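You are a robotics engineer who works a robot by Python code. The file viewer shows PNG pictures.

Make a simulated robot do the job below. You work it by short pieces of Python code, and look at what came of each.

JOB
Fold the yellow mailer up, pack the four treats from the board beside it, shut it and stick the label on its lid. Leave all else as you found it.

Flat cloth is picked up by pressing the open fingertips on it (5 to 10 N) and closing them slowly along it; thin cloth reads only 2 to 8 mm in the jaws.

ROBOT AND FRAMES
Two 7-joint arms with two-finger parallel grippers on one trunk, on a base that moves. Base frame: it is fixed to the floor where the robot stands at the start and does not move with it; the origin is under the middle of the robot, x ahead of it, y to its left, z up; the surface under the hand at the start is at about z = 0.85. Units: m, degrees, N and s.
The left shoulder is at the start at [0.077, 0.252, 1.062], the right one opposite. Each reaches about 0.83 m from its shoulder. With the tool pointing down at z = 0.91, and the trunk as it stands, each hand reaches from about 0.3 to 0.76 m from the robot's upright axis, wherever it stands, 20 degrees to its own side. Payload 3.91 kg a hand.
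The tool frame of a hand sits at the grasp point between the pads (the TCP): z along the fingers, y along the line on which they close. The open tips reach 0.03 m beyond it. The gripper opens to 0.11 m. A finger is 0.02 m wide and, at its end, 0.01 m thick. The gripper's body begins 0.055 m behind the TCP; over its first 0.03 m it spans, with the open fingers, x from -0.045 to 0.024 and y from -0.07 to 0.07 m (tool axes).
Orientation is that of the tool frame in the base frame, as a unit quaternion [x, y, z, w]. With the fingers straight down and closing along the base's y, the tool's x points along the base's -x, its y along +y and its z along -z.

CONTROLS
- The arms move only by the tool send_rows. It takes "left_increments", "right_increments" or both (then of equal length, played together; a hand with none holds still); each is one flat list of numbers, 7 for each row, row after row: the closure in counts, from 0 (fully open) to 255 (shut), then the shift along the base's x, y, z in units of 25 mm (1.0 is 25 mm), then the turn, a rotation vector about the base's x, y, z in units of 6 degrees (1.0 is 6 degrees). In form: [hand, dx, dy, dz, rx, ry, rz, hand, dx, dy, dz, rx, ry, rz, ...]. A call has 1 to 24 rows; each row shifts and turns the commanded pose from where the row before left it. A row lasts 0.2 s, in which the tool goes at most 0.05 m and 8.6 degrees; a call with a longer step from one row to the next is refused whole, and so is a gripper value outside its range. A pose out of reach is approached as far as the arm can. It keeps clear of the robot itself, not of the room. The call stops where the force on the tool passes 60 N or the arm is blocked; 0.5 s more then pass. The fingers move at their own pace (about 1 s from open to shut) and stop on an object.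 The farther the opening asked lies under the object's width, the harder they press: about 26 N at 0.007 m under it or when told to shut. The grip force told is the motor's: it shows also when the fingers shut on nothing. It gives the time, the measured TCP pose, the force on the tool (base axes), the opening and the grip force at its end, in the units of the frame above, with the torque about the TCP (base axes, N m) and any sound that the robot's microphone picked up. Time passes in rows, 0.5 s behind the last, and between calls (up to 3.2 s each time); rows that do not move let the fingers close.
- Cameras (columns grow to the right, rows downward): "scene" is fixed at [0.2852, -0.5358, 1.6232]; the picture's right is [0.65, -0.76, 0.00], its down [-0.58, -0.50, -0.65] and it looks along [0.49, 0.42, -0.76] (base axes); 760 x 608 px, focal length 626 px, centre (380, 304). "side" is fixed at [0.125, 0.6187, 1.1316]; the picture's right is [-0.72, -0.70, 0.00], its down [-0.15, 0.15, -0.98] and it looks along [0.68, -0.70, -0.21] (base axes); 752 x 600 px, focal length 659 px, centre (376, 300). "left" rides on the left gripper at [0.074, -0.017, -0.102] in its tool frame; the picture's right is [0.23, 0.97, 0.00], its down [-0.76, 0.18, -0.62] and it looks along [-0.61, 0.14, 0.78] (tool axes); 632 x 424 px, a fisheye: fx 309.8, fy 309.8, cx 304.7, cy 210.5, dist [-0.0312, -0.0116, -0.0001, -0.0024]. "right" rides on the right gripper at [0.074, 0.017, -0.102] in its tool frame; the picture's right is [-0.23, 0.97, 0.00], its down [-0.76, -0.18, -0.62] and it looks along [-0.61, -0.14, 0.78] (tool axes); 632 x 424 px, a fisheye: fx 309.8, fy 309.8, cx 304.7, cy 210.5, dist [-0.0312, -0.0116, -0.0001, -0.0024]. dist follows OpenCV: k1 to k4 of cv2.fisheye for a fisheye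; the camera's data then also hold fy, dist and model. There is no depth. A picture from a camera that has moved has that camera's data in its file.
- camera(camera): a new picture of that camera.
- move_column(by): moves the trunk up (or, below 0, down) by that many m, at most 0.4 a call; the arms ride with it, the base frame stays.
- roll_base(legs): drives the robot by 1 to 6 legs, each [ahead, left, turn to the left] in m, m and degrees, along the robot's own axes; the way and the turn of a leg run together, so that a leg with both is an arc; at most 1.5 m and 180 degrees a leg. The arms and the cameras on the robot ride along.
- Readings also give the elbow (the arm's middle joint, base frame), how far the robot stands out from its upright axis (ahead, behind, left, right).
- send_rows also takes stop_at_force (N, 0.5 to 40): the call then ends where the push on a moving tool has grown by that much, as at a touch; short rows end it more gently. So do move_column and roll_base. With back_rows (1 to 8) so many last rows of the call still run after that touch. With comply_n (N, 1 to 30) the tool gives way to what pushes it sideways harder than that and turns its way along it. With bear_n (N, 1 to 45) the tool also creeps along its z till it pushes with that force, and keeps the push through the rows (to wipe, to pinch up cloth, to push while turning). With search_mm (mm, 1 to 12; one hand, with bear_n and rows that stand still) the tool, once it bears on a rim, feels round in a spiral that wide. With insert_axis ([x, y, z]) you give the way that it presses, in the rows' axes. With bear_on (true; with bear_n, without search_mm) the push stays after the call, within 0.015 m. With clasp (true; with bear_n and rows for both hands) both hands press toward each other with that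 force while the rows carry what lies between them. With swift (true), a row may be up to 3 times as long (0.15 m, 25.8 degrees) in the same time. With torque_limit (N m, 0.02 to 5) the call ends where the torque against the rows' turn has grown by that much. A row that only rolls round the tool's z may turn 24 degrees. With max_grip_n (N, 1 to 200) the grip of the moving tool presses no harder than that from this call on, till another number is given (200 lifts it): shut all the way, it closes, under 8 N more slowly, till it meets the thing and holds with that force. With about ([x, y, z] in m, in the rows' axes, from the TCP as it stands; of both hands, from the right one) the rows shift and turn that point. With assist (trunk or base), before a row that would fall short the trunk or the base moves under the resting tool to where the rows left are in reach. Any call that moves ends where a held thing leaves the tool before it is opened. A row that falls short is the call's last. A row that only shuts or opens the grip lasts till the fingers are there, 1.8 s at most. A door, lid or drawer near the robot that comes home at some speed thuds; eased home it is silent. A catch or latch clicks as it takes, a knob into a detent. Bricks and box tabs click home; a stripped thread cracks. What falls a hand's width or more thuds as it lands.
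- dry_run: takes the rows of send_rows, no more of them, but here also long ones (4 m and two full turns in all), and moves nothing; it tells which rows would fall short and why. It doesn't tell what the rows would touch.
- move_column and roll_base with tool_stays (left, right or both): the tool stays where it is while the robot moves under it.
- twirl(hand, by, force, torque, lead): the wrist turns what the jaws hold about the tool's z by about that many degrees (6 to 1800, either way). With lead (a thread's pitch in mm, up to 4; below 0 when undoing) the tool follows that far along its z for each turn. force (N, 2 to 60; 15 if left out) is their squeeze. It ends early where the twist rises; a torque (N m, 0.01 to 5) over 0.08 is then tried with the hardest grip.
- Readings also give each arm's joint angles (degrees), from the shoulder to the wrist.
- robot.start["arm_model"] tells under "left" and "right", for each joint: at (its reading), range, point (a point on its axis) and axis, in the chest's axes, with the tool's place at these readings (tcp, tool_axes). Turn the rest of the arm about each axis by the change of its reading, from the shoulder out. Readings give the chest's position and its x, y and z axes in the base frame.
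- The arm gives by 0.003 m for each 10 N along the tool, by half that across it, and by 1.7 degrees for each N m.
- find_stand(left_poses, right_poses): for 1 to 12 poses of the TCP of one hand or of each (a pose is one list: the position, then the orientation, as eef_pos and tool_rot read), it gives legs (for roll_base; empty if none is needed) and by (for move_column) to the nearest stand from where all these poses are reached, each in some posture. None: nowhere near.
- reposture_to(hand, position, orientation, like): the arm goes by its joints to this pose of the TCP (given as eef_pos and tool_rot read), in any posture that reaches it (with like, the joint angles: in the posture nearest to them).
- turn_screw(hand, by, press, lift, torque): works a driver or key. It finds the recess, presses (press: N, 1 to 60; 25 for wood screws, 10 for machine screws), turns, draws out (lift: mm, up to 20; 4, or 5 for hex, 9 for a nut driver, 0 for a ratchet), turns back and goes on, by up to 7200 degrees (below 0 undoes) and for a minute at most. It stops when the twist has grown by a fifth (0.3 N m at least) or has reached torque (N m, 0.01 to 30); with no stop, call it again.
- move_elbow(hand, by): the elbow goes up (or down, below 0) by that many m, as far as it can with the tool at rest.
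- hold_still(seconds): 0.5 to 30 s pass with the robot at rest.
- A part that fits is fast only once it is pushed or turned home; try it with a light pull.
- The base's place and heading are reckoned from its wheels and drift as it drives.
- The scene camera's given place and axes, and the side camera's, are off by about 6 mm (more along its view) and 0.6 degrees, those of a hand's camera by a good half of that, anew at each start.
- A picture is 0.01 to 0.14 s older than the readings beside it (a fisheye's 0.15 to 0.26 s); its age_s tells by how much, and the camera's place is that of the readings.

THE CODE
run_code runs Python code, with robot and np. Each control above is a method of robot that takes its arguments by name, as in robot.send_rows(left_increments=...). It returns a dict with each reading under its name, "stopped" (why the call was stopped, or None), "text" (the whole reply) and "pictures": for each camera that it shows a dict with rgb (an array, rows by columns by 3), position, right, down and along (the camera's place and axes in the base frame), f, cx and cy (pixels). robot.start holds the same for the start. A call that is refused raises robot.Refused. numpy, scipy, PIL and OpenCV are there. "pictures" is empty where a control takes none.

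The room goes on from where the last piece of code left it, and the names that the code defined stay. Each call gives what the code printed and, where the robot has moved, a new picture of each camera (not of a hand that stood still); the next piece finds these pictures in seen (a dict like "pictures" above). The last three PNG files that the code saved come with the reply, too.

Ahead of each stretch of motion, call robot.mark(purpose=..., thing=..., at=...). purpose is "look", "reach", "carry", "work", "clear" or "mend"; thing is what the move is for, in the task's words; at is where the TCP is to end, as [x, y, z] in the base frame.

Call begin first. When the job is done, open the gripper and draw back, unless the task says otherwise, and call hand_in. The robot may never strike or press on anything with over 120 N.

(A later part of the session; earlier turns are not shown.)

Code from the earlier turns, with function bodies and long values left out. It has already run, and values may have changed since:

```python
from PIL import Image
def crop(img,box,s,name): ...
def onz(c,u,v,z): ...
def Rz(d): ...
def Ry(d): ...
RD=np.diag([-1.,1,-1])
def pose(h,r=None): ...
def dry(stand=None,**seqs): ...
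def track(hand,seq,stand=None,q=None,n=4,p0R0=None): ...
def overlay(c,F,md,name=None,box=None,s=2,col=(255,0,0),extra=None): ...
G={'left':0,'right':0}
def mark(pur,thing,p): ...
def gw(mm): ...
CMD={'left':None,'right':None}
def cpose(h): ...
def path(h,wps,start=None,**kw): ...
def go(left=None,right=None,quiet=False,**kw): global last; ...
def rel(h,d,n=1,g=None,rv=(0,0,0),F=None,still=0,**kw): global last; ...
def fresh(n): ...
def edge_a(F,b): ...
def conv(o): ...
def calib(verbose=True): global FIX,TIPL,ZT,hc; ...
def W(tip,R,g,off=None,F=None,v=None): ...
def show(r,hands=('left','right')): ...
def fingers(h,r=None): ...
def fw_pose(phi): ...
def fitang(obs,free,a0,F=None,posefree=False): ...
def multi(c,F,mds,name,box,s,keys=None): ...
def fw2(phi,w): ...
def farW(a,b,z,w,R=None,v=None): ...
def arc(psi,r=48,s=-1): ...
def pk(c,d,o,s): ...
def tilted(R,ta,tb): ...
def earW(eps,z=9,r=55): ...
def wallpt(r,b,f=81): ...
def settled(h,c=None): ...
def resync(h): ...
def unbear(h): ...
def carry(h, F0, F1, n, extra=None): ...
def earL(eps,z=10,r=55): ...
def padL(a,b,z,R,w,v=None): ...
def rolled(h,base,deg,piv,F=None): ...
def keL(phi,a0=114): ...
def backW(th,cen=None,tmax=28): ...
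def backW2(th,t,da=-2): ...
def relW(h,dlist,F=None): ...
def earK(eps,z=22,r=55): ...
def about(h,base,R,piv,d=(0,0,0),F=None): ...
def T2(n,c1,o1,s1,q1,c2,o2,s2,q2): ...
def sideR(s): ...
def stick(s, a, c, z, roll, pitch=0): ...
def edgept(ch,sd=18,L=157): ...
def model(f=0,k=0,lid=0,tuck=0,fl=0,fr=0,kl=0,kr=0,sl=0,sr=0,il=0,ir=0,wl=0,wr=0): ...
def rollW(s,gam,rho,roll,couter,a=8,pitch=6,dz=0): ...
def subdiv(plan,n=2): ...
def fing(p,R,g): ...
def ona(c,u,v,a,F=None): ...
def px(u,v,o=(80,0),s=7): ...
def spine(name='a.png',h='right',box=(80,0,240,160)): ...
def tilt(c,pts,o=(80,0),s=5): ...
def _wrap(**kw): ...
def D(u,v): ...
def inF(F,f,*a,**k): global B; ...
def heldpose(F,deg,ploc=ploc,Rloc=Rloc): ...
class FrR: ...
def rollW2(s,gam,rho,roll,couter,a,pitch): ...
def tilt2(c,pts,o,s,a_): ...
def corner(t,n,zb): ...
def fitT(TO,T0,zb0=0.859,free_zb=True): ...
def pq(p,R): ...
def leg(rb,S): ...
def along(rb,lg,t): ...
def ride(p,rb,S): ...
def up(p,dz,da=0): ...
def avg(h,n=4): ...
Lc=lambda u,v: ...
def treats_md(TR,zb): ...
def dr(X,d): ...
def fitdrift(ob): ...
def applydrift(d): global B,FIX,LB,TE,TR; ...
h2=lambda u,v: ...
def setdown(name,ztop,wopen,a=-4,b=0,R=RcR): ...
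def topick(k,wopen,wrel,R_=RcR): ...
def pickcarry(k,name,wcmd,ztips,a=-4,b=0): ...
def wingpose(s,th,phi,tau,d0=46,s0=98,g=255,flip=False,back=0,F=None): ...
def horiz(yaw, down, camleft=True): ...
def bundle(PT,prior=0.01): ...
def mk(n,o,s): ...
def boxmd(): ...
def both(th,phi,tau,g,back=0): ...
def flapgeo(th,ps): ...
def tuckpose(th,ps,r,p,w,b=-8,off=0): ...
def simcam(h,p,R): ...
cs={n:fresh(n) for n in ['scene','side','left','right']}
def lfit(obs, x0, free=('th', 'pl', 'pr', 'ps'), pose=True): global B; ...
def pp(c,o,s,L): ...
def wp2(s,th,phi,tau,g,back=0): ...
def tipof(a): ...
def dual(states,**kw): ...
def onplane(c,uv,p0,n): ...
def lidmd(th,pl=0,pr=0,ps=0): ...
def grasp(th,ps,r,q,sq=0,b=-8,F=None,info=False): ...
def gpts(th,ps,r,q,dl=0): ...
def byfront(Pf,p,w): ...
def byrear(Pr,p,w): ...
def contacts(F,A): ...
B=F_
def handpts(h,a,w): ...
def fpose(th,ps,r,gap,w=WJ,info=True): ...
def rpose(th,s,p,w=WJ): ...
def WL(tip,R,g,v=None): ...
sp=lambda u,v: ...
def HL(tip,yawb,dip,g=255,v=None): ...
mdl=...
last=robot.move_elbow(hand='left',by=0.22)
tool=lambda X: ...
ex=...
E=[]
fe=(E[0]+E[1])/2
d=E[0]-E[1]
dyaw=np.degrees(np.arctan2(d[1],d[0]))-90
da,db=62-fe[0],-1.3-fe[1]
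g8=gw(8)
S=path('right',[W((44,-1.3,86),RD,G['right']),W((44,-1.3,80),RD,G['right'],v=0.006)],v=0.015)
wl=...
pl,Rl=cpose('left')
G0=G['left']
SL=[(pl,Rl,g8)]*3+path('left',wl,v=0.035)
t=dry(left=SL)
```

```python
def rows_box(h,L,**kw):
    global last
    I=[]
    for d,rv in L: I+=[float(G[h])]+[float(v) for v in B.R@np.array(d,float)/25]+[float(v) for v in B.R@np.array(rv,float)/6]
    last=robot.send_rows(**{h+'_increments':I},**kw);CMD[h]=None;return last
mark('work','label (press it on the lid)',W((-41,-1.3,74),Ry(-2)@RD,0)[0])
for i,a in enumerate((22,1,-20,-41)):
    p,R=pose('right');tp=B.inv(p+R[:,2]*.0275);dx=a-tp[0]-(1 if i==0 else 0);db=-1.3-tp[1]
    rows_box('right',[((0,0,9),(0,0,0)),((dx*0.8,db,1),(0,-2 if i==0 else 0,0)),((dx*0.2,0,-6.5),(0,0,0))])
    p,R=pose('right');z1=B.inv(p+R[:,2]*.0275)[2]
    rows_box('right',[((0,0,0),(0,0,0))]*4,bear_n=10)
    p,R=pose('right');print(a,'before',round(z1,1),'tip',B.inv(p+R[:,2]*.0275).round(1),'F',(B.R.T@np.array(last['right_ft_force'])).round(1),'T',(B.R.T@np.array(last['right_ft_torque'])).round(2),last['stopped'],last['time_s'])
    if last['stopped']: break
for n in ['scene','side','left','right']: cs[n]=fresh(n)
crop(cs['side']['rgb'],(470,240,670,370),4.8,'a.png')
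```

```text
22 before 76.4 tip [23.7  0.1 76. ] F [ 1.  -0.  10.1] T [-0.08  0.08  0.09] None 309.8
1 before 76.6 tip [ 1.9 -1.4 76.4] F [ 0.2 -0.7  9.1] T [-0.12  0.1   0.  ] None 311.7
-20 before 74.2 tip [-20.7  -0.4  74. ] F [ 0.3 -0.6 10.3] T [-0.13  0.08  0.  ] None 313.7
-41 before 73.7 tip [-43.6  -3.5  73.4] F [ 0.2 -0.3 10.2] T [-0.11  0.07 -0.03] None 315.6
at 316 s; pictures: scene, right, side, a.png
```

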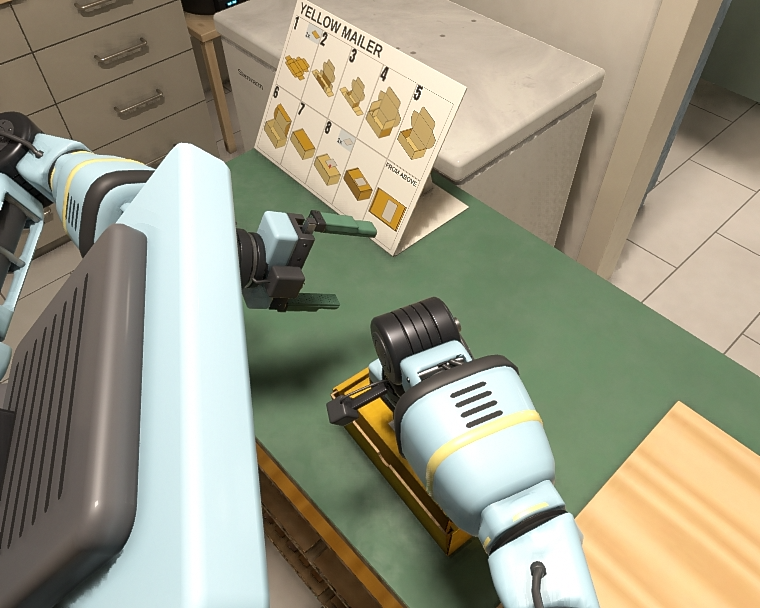

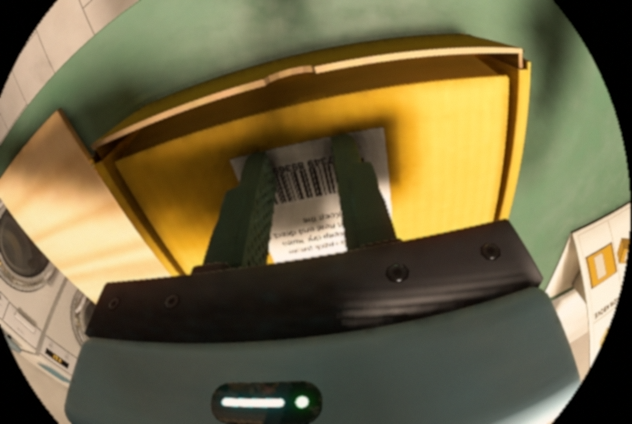

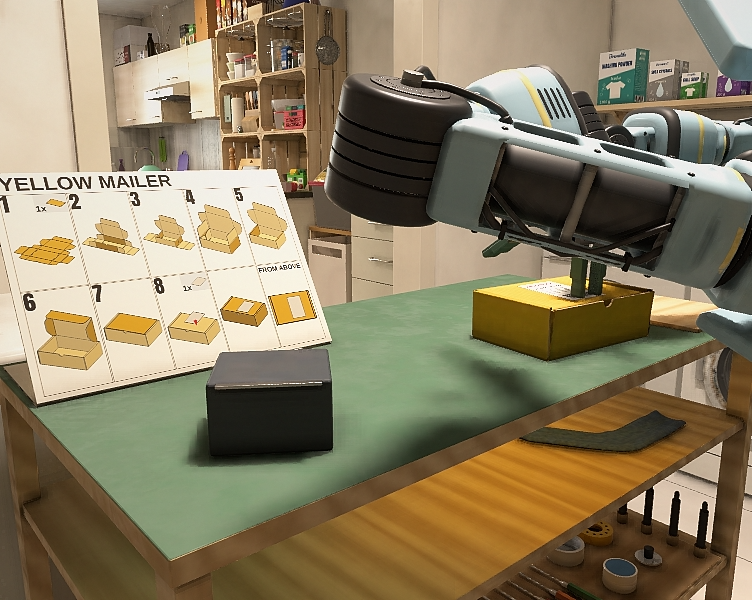

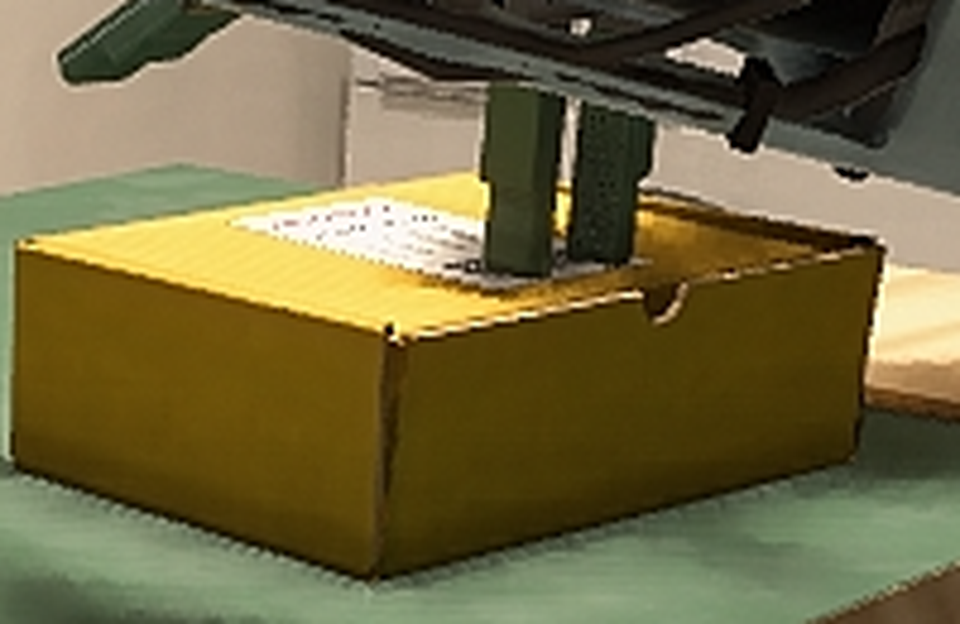

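```python
p,R=cpose('right')
S=path('right',[(p+[0,0,0.028],R,G['right'],0.018),W((-35,-70,170),Ry(-4)@Rz(10)@RD,gw(80)),W((-20,-190,225),Ry(-6)@Rz(25)@RD,0)],v=0.04)
t=dry(right=S);print(len(S),t)
if 'every row is in reach' in t:
    mark('clear','label',S[-1][0])
    go(right=S)
    for n in ['scene','side','left','right']: cs[n]=fresh(n)
    crop(avg('side',3),(460,250,670,375),4.6,'a.png')
    crop(avg('scene',3),(320,320,565,565),4,'b.png')
```

```text
9 every row is in reach
t 317.8 stopped None
left tcp [-21.9 186.4 218.1] tip [  1.9 180.6 205.6] z [ 0.87 -0.21 -0.45] F [ 0.9 -0.4 -0.1] T [-0.01  0.02 -0.01] w 0.1098 g 0.1 q [144  55 -93 134  49 -69 -13] el [0.46 0.26 1.14]
right tcp [ -21.  -190.4  248.1] tip [ -18.1 -190.4  220.7] z [ 0.1   0.   -0.99] F [0.5 0.1 0.2] T [ 0.01 -0.01  0.01] w 0.11 g 0.0 q [ 148   38  -87   92  107 -105   31] el [ 0.33 -0.68  1.19]
  > stops so far: 2, the hardest at 86 N
at 318 s; pictures: scene, right, side, a.png, b.png
```

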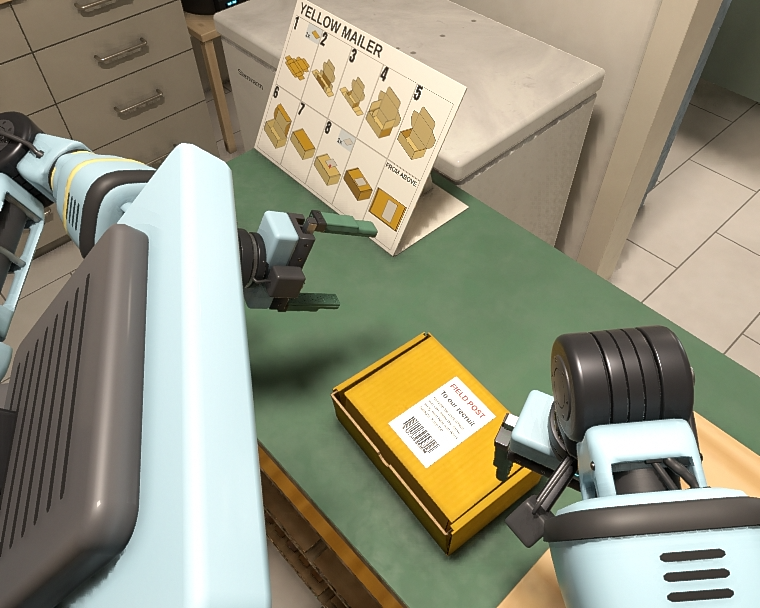

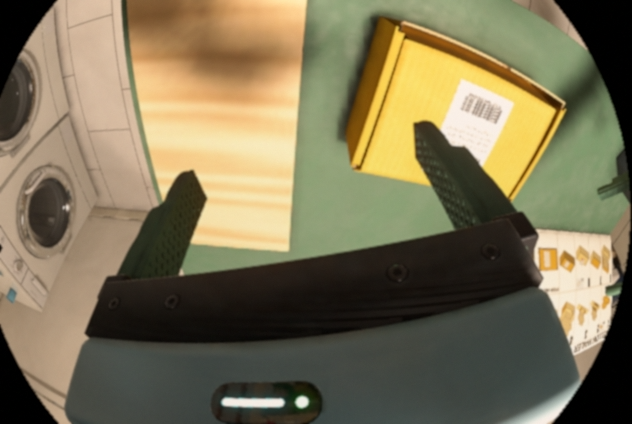

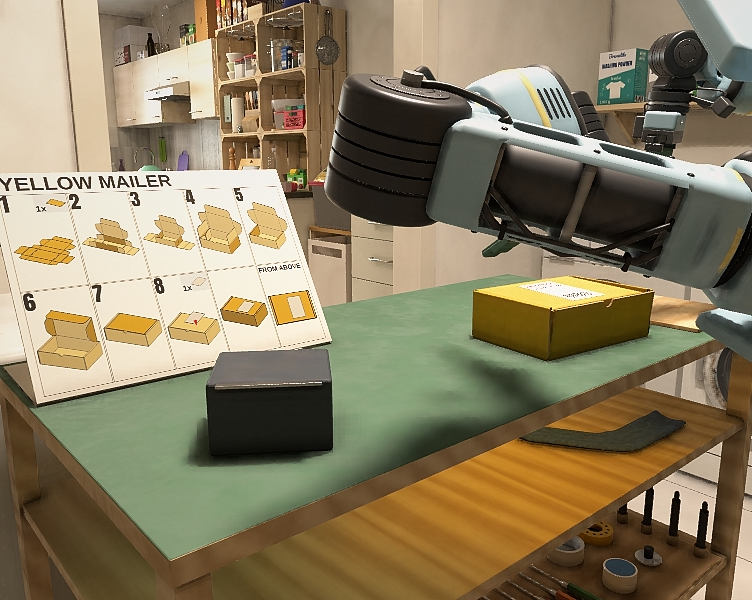

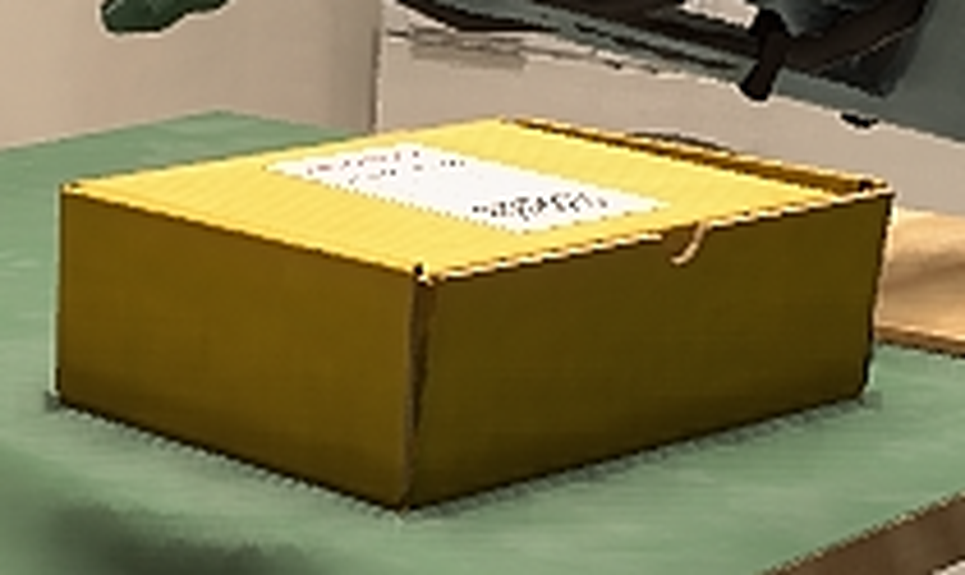

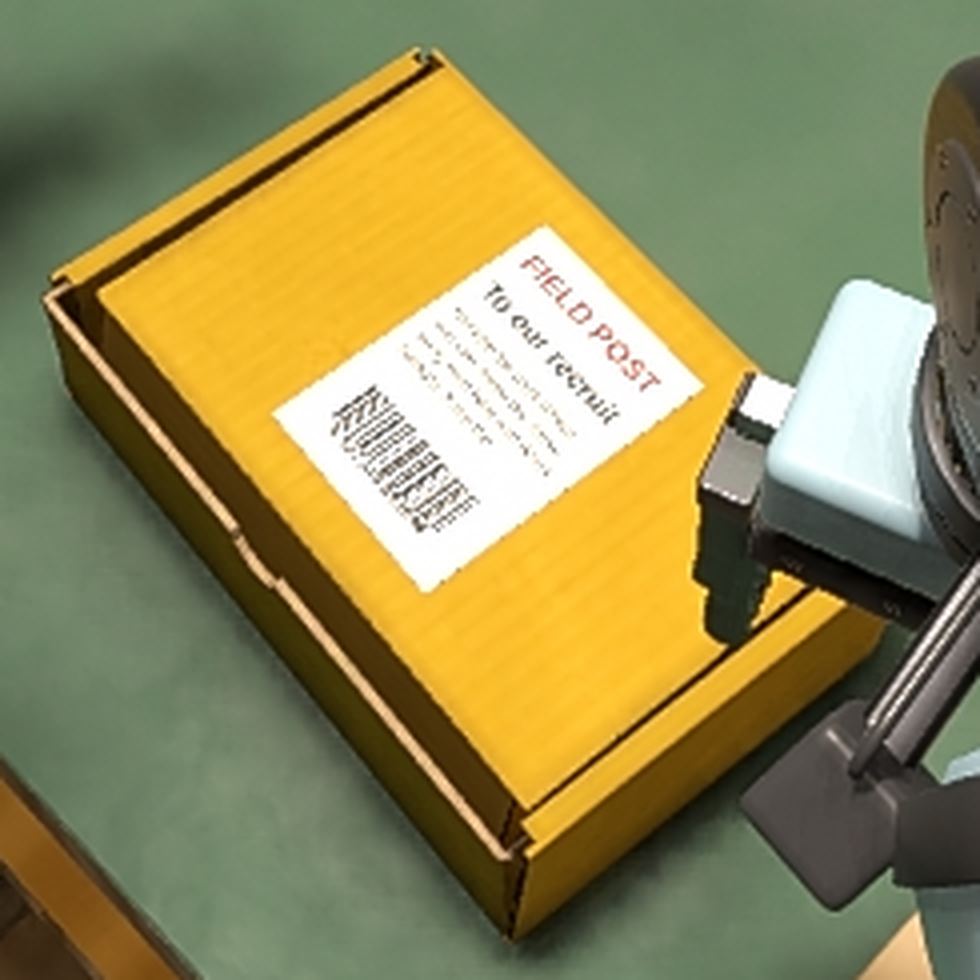

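```python
a0=avg('scene',4).astype(float)
last=robot.hold_still(seconds=6)
a1=avg('scene',4).astype(float);s1=avg('side',3)
d=np.abs(a1-a0).mean(2)[325:560,325:500];print('box change',d.mean().round(2),(d>25).sum())
for k,(u,v) in dict(NL=(273,415),NR=(426,594),FL=(546,225),FR=(706,386)).items():
    print(k,B.inv(onz(cs['scene'],320+u/4-.5,320+v/4-.5,ZT+(.0745 if k[0]=='N' else .078))).round(1))
st=robot.start['pictures']
Image.fromarray(np.hstack([st['side']['rgb'],s1])).save('a.png')
Image.fromarray(np.hstack([st['scene']['rgb'],a1.astype(np.uint8)])).save('b.png')
```

```text
box change 0.57 48
NL [-52.3  34.9  74.5]
NR [-52.3 -41.4  74.5]
FL [62.3 35.2 78. ]
FR [ 62.5 -41.5  78. ]
at 324 s; pictures: scene, side, a.png, b.png
```

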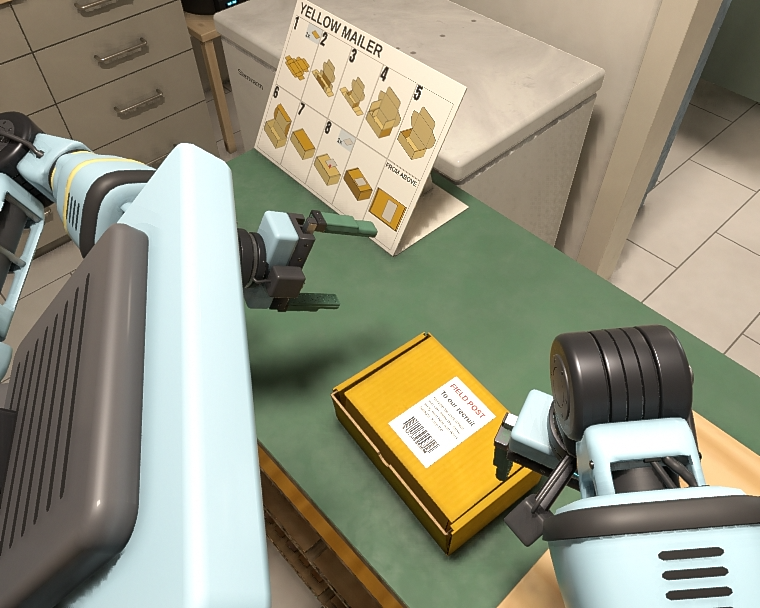

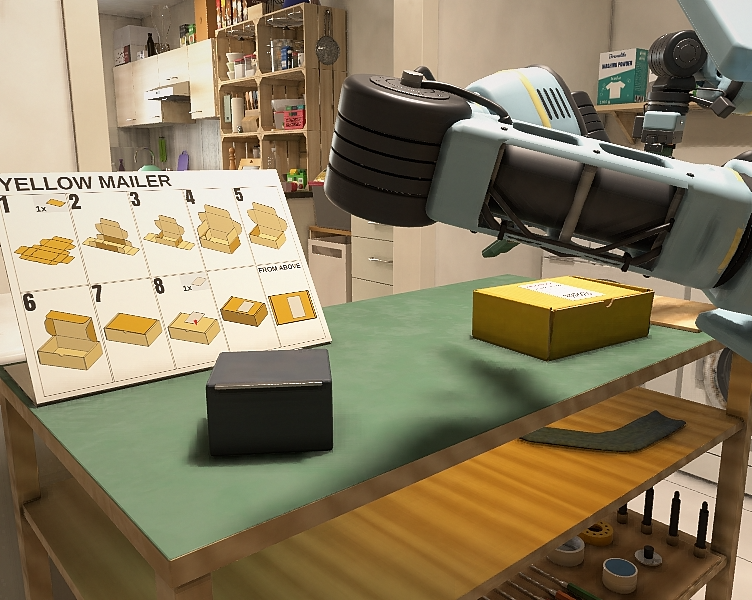

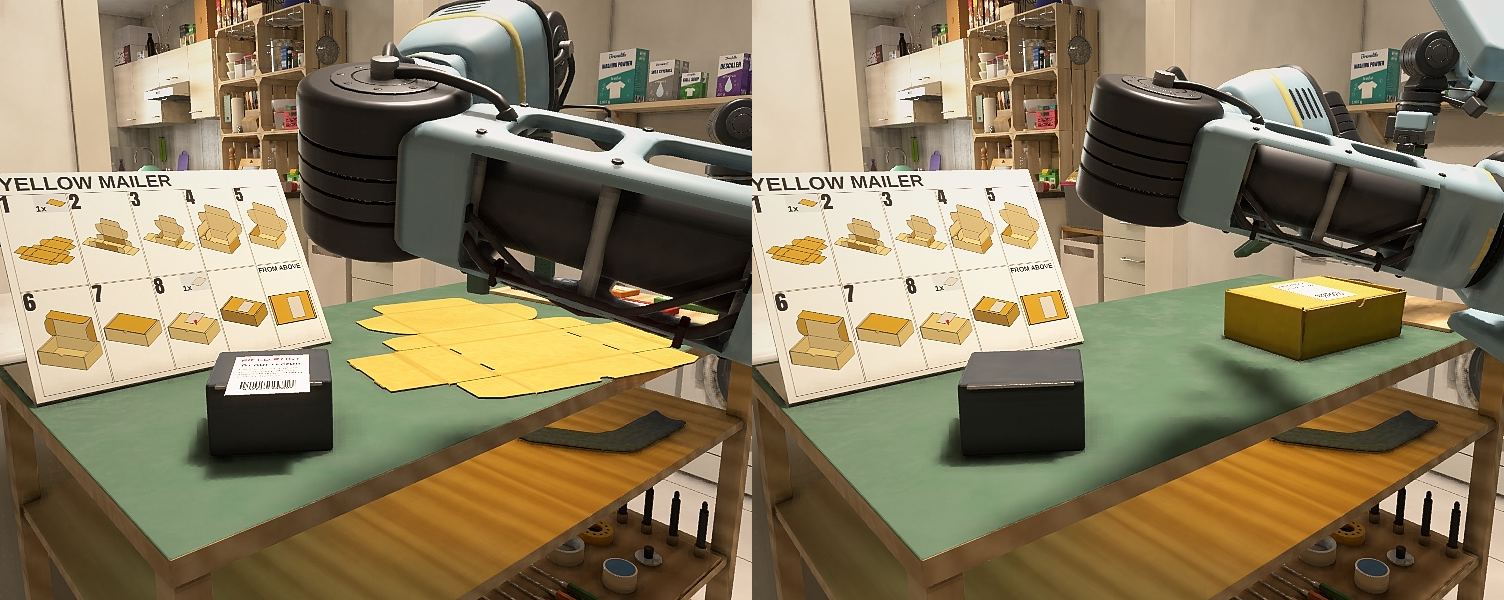

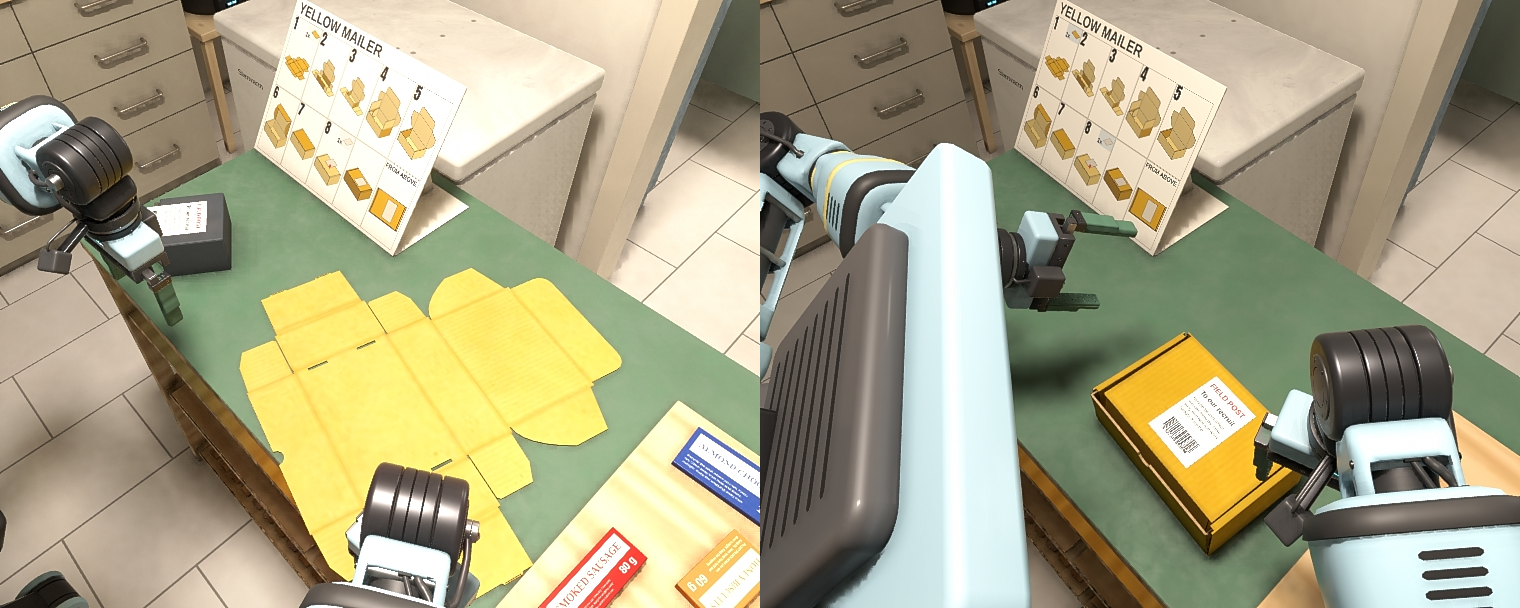

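Request:
hand_in()

```text
Handed in.
```

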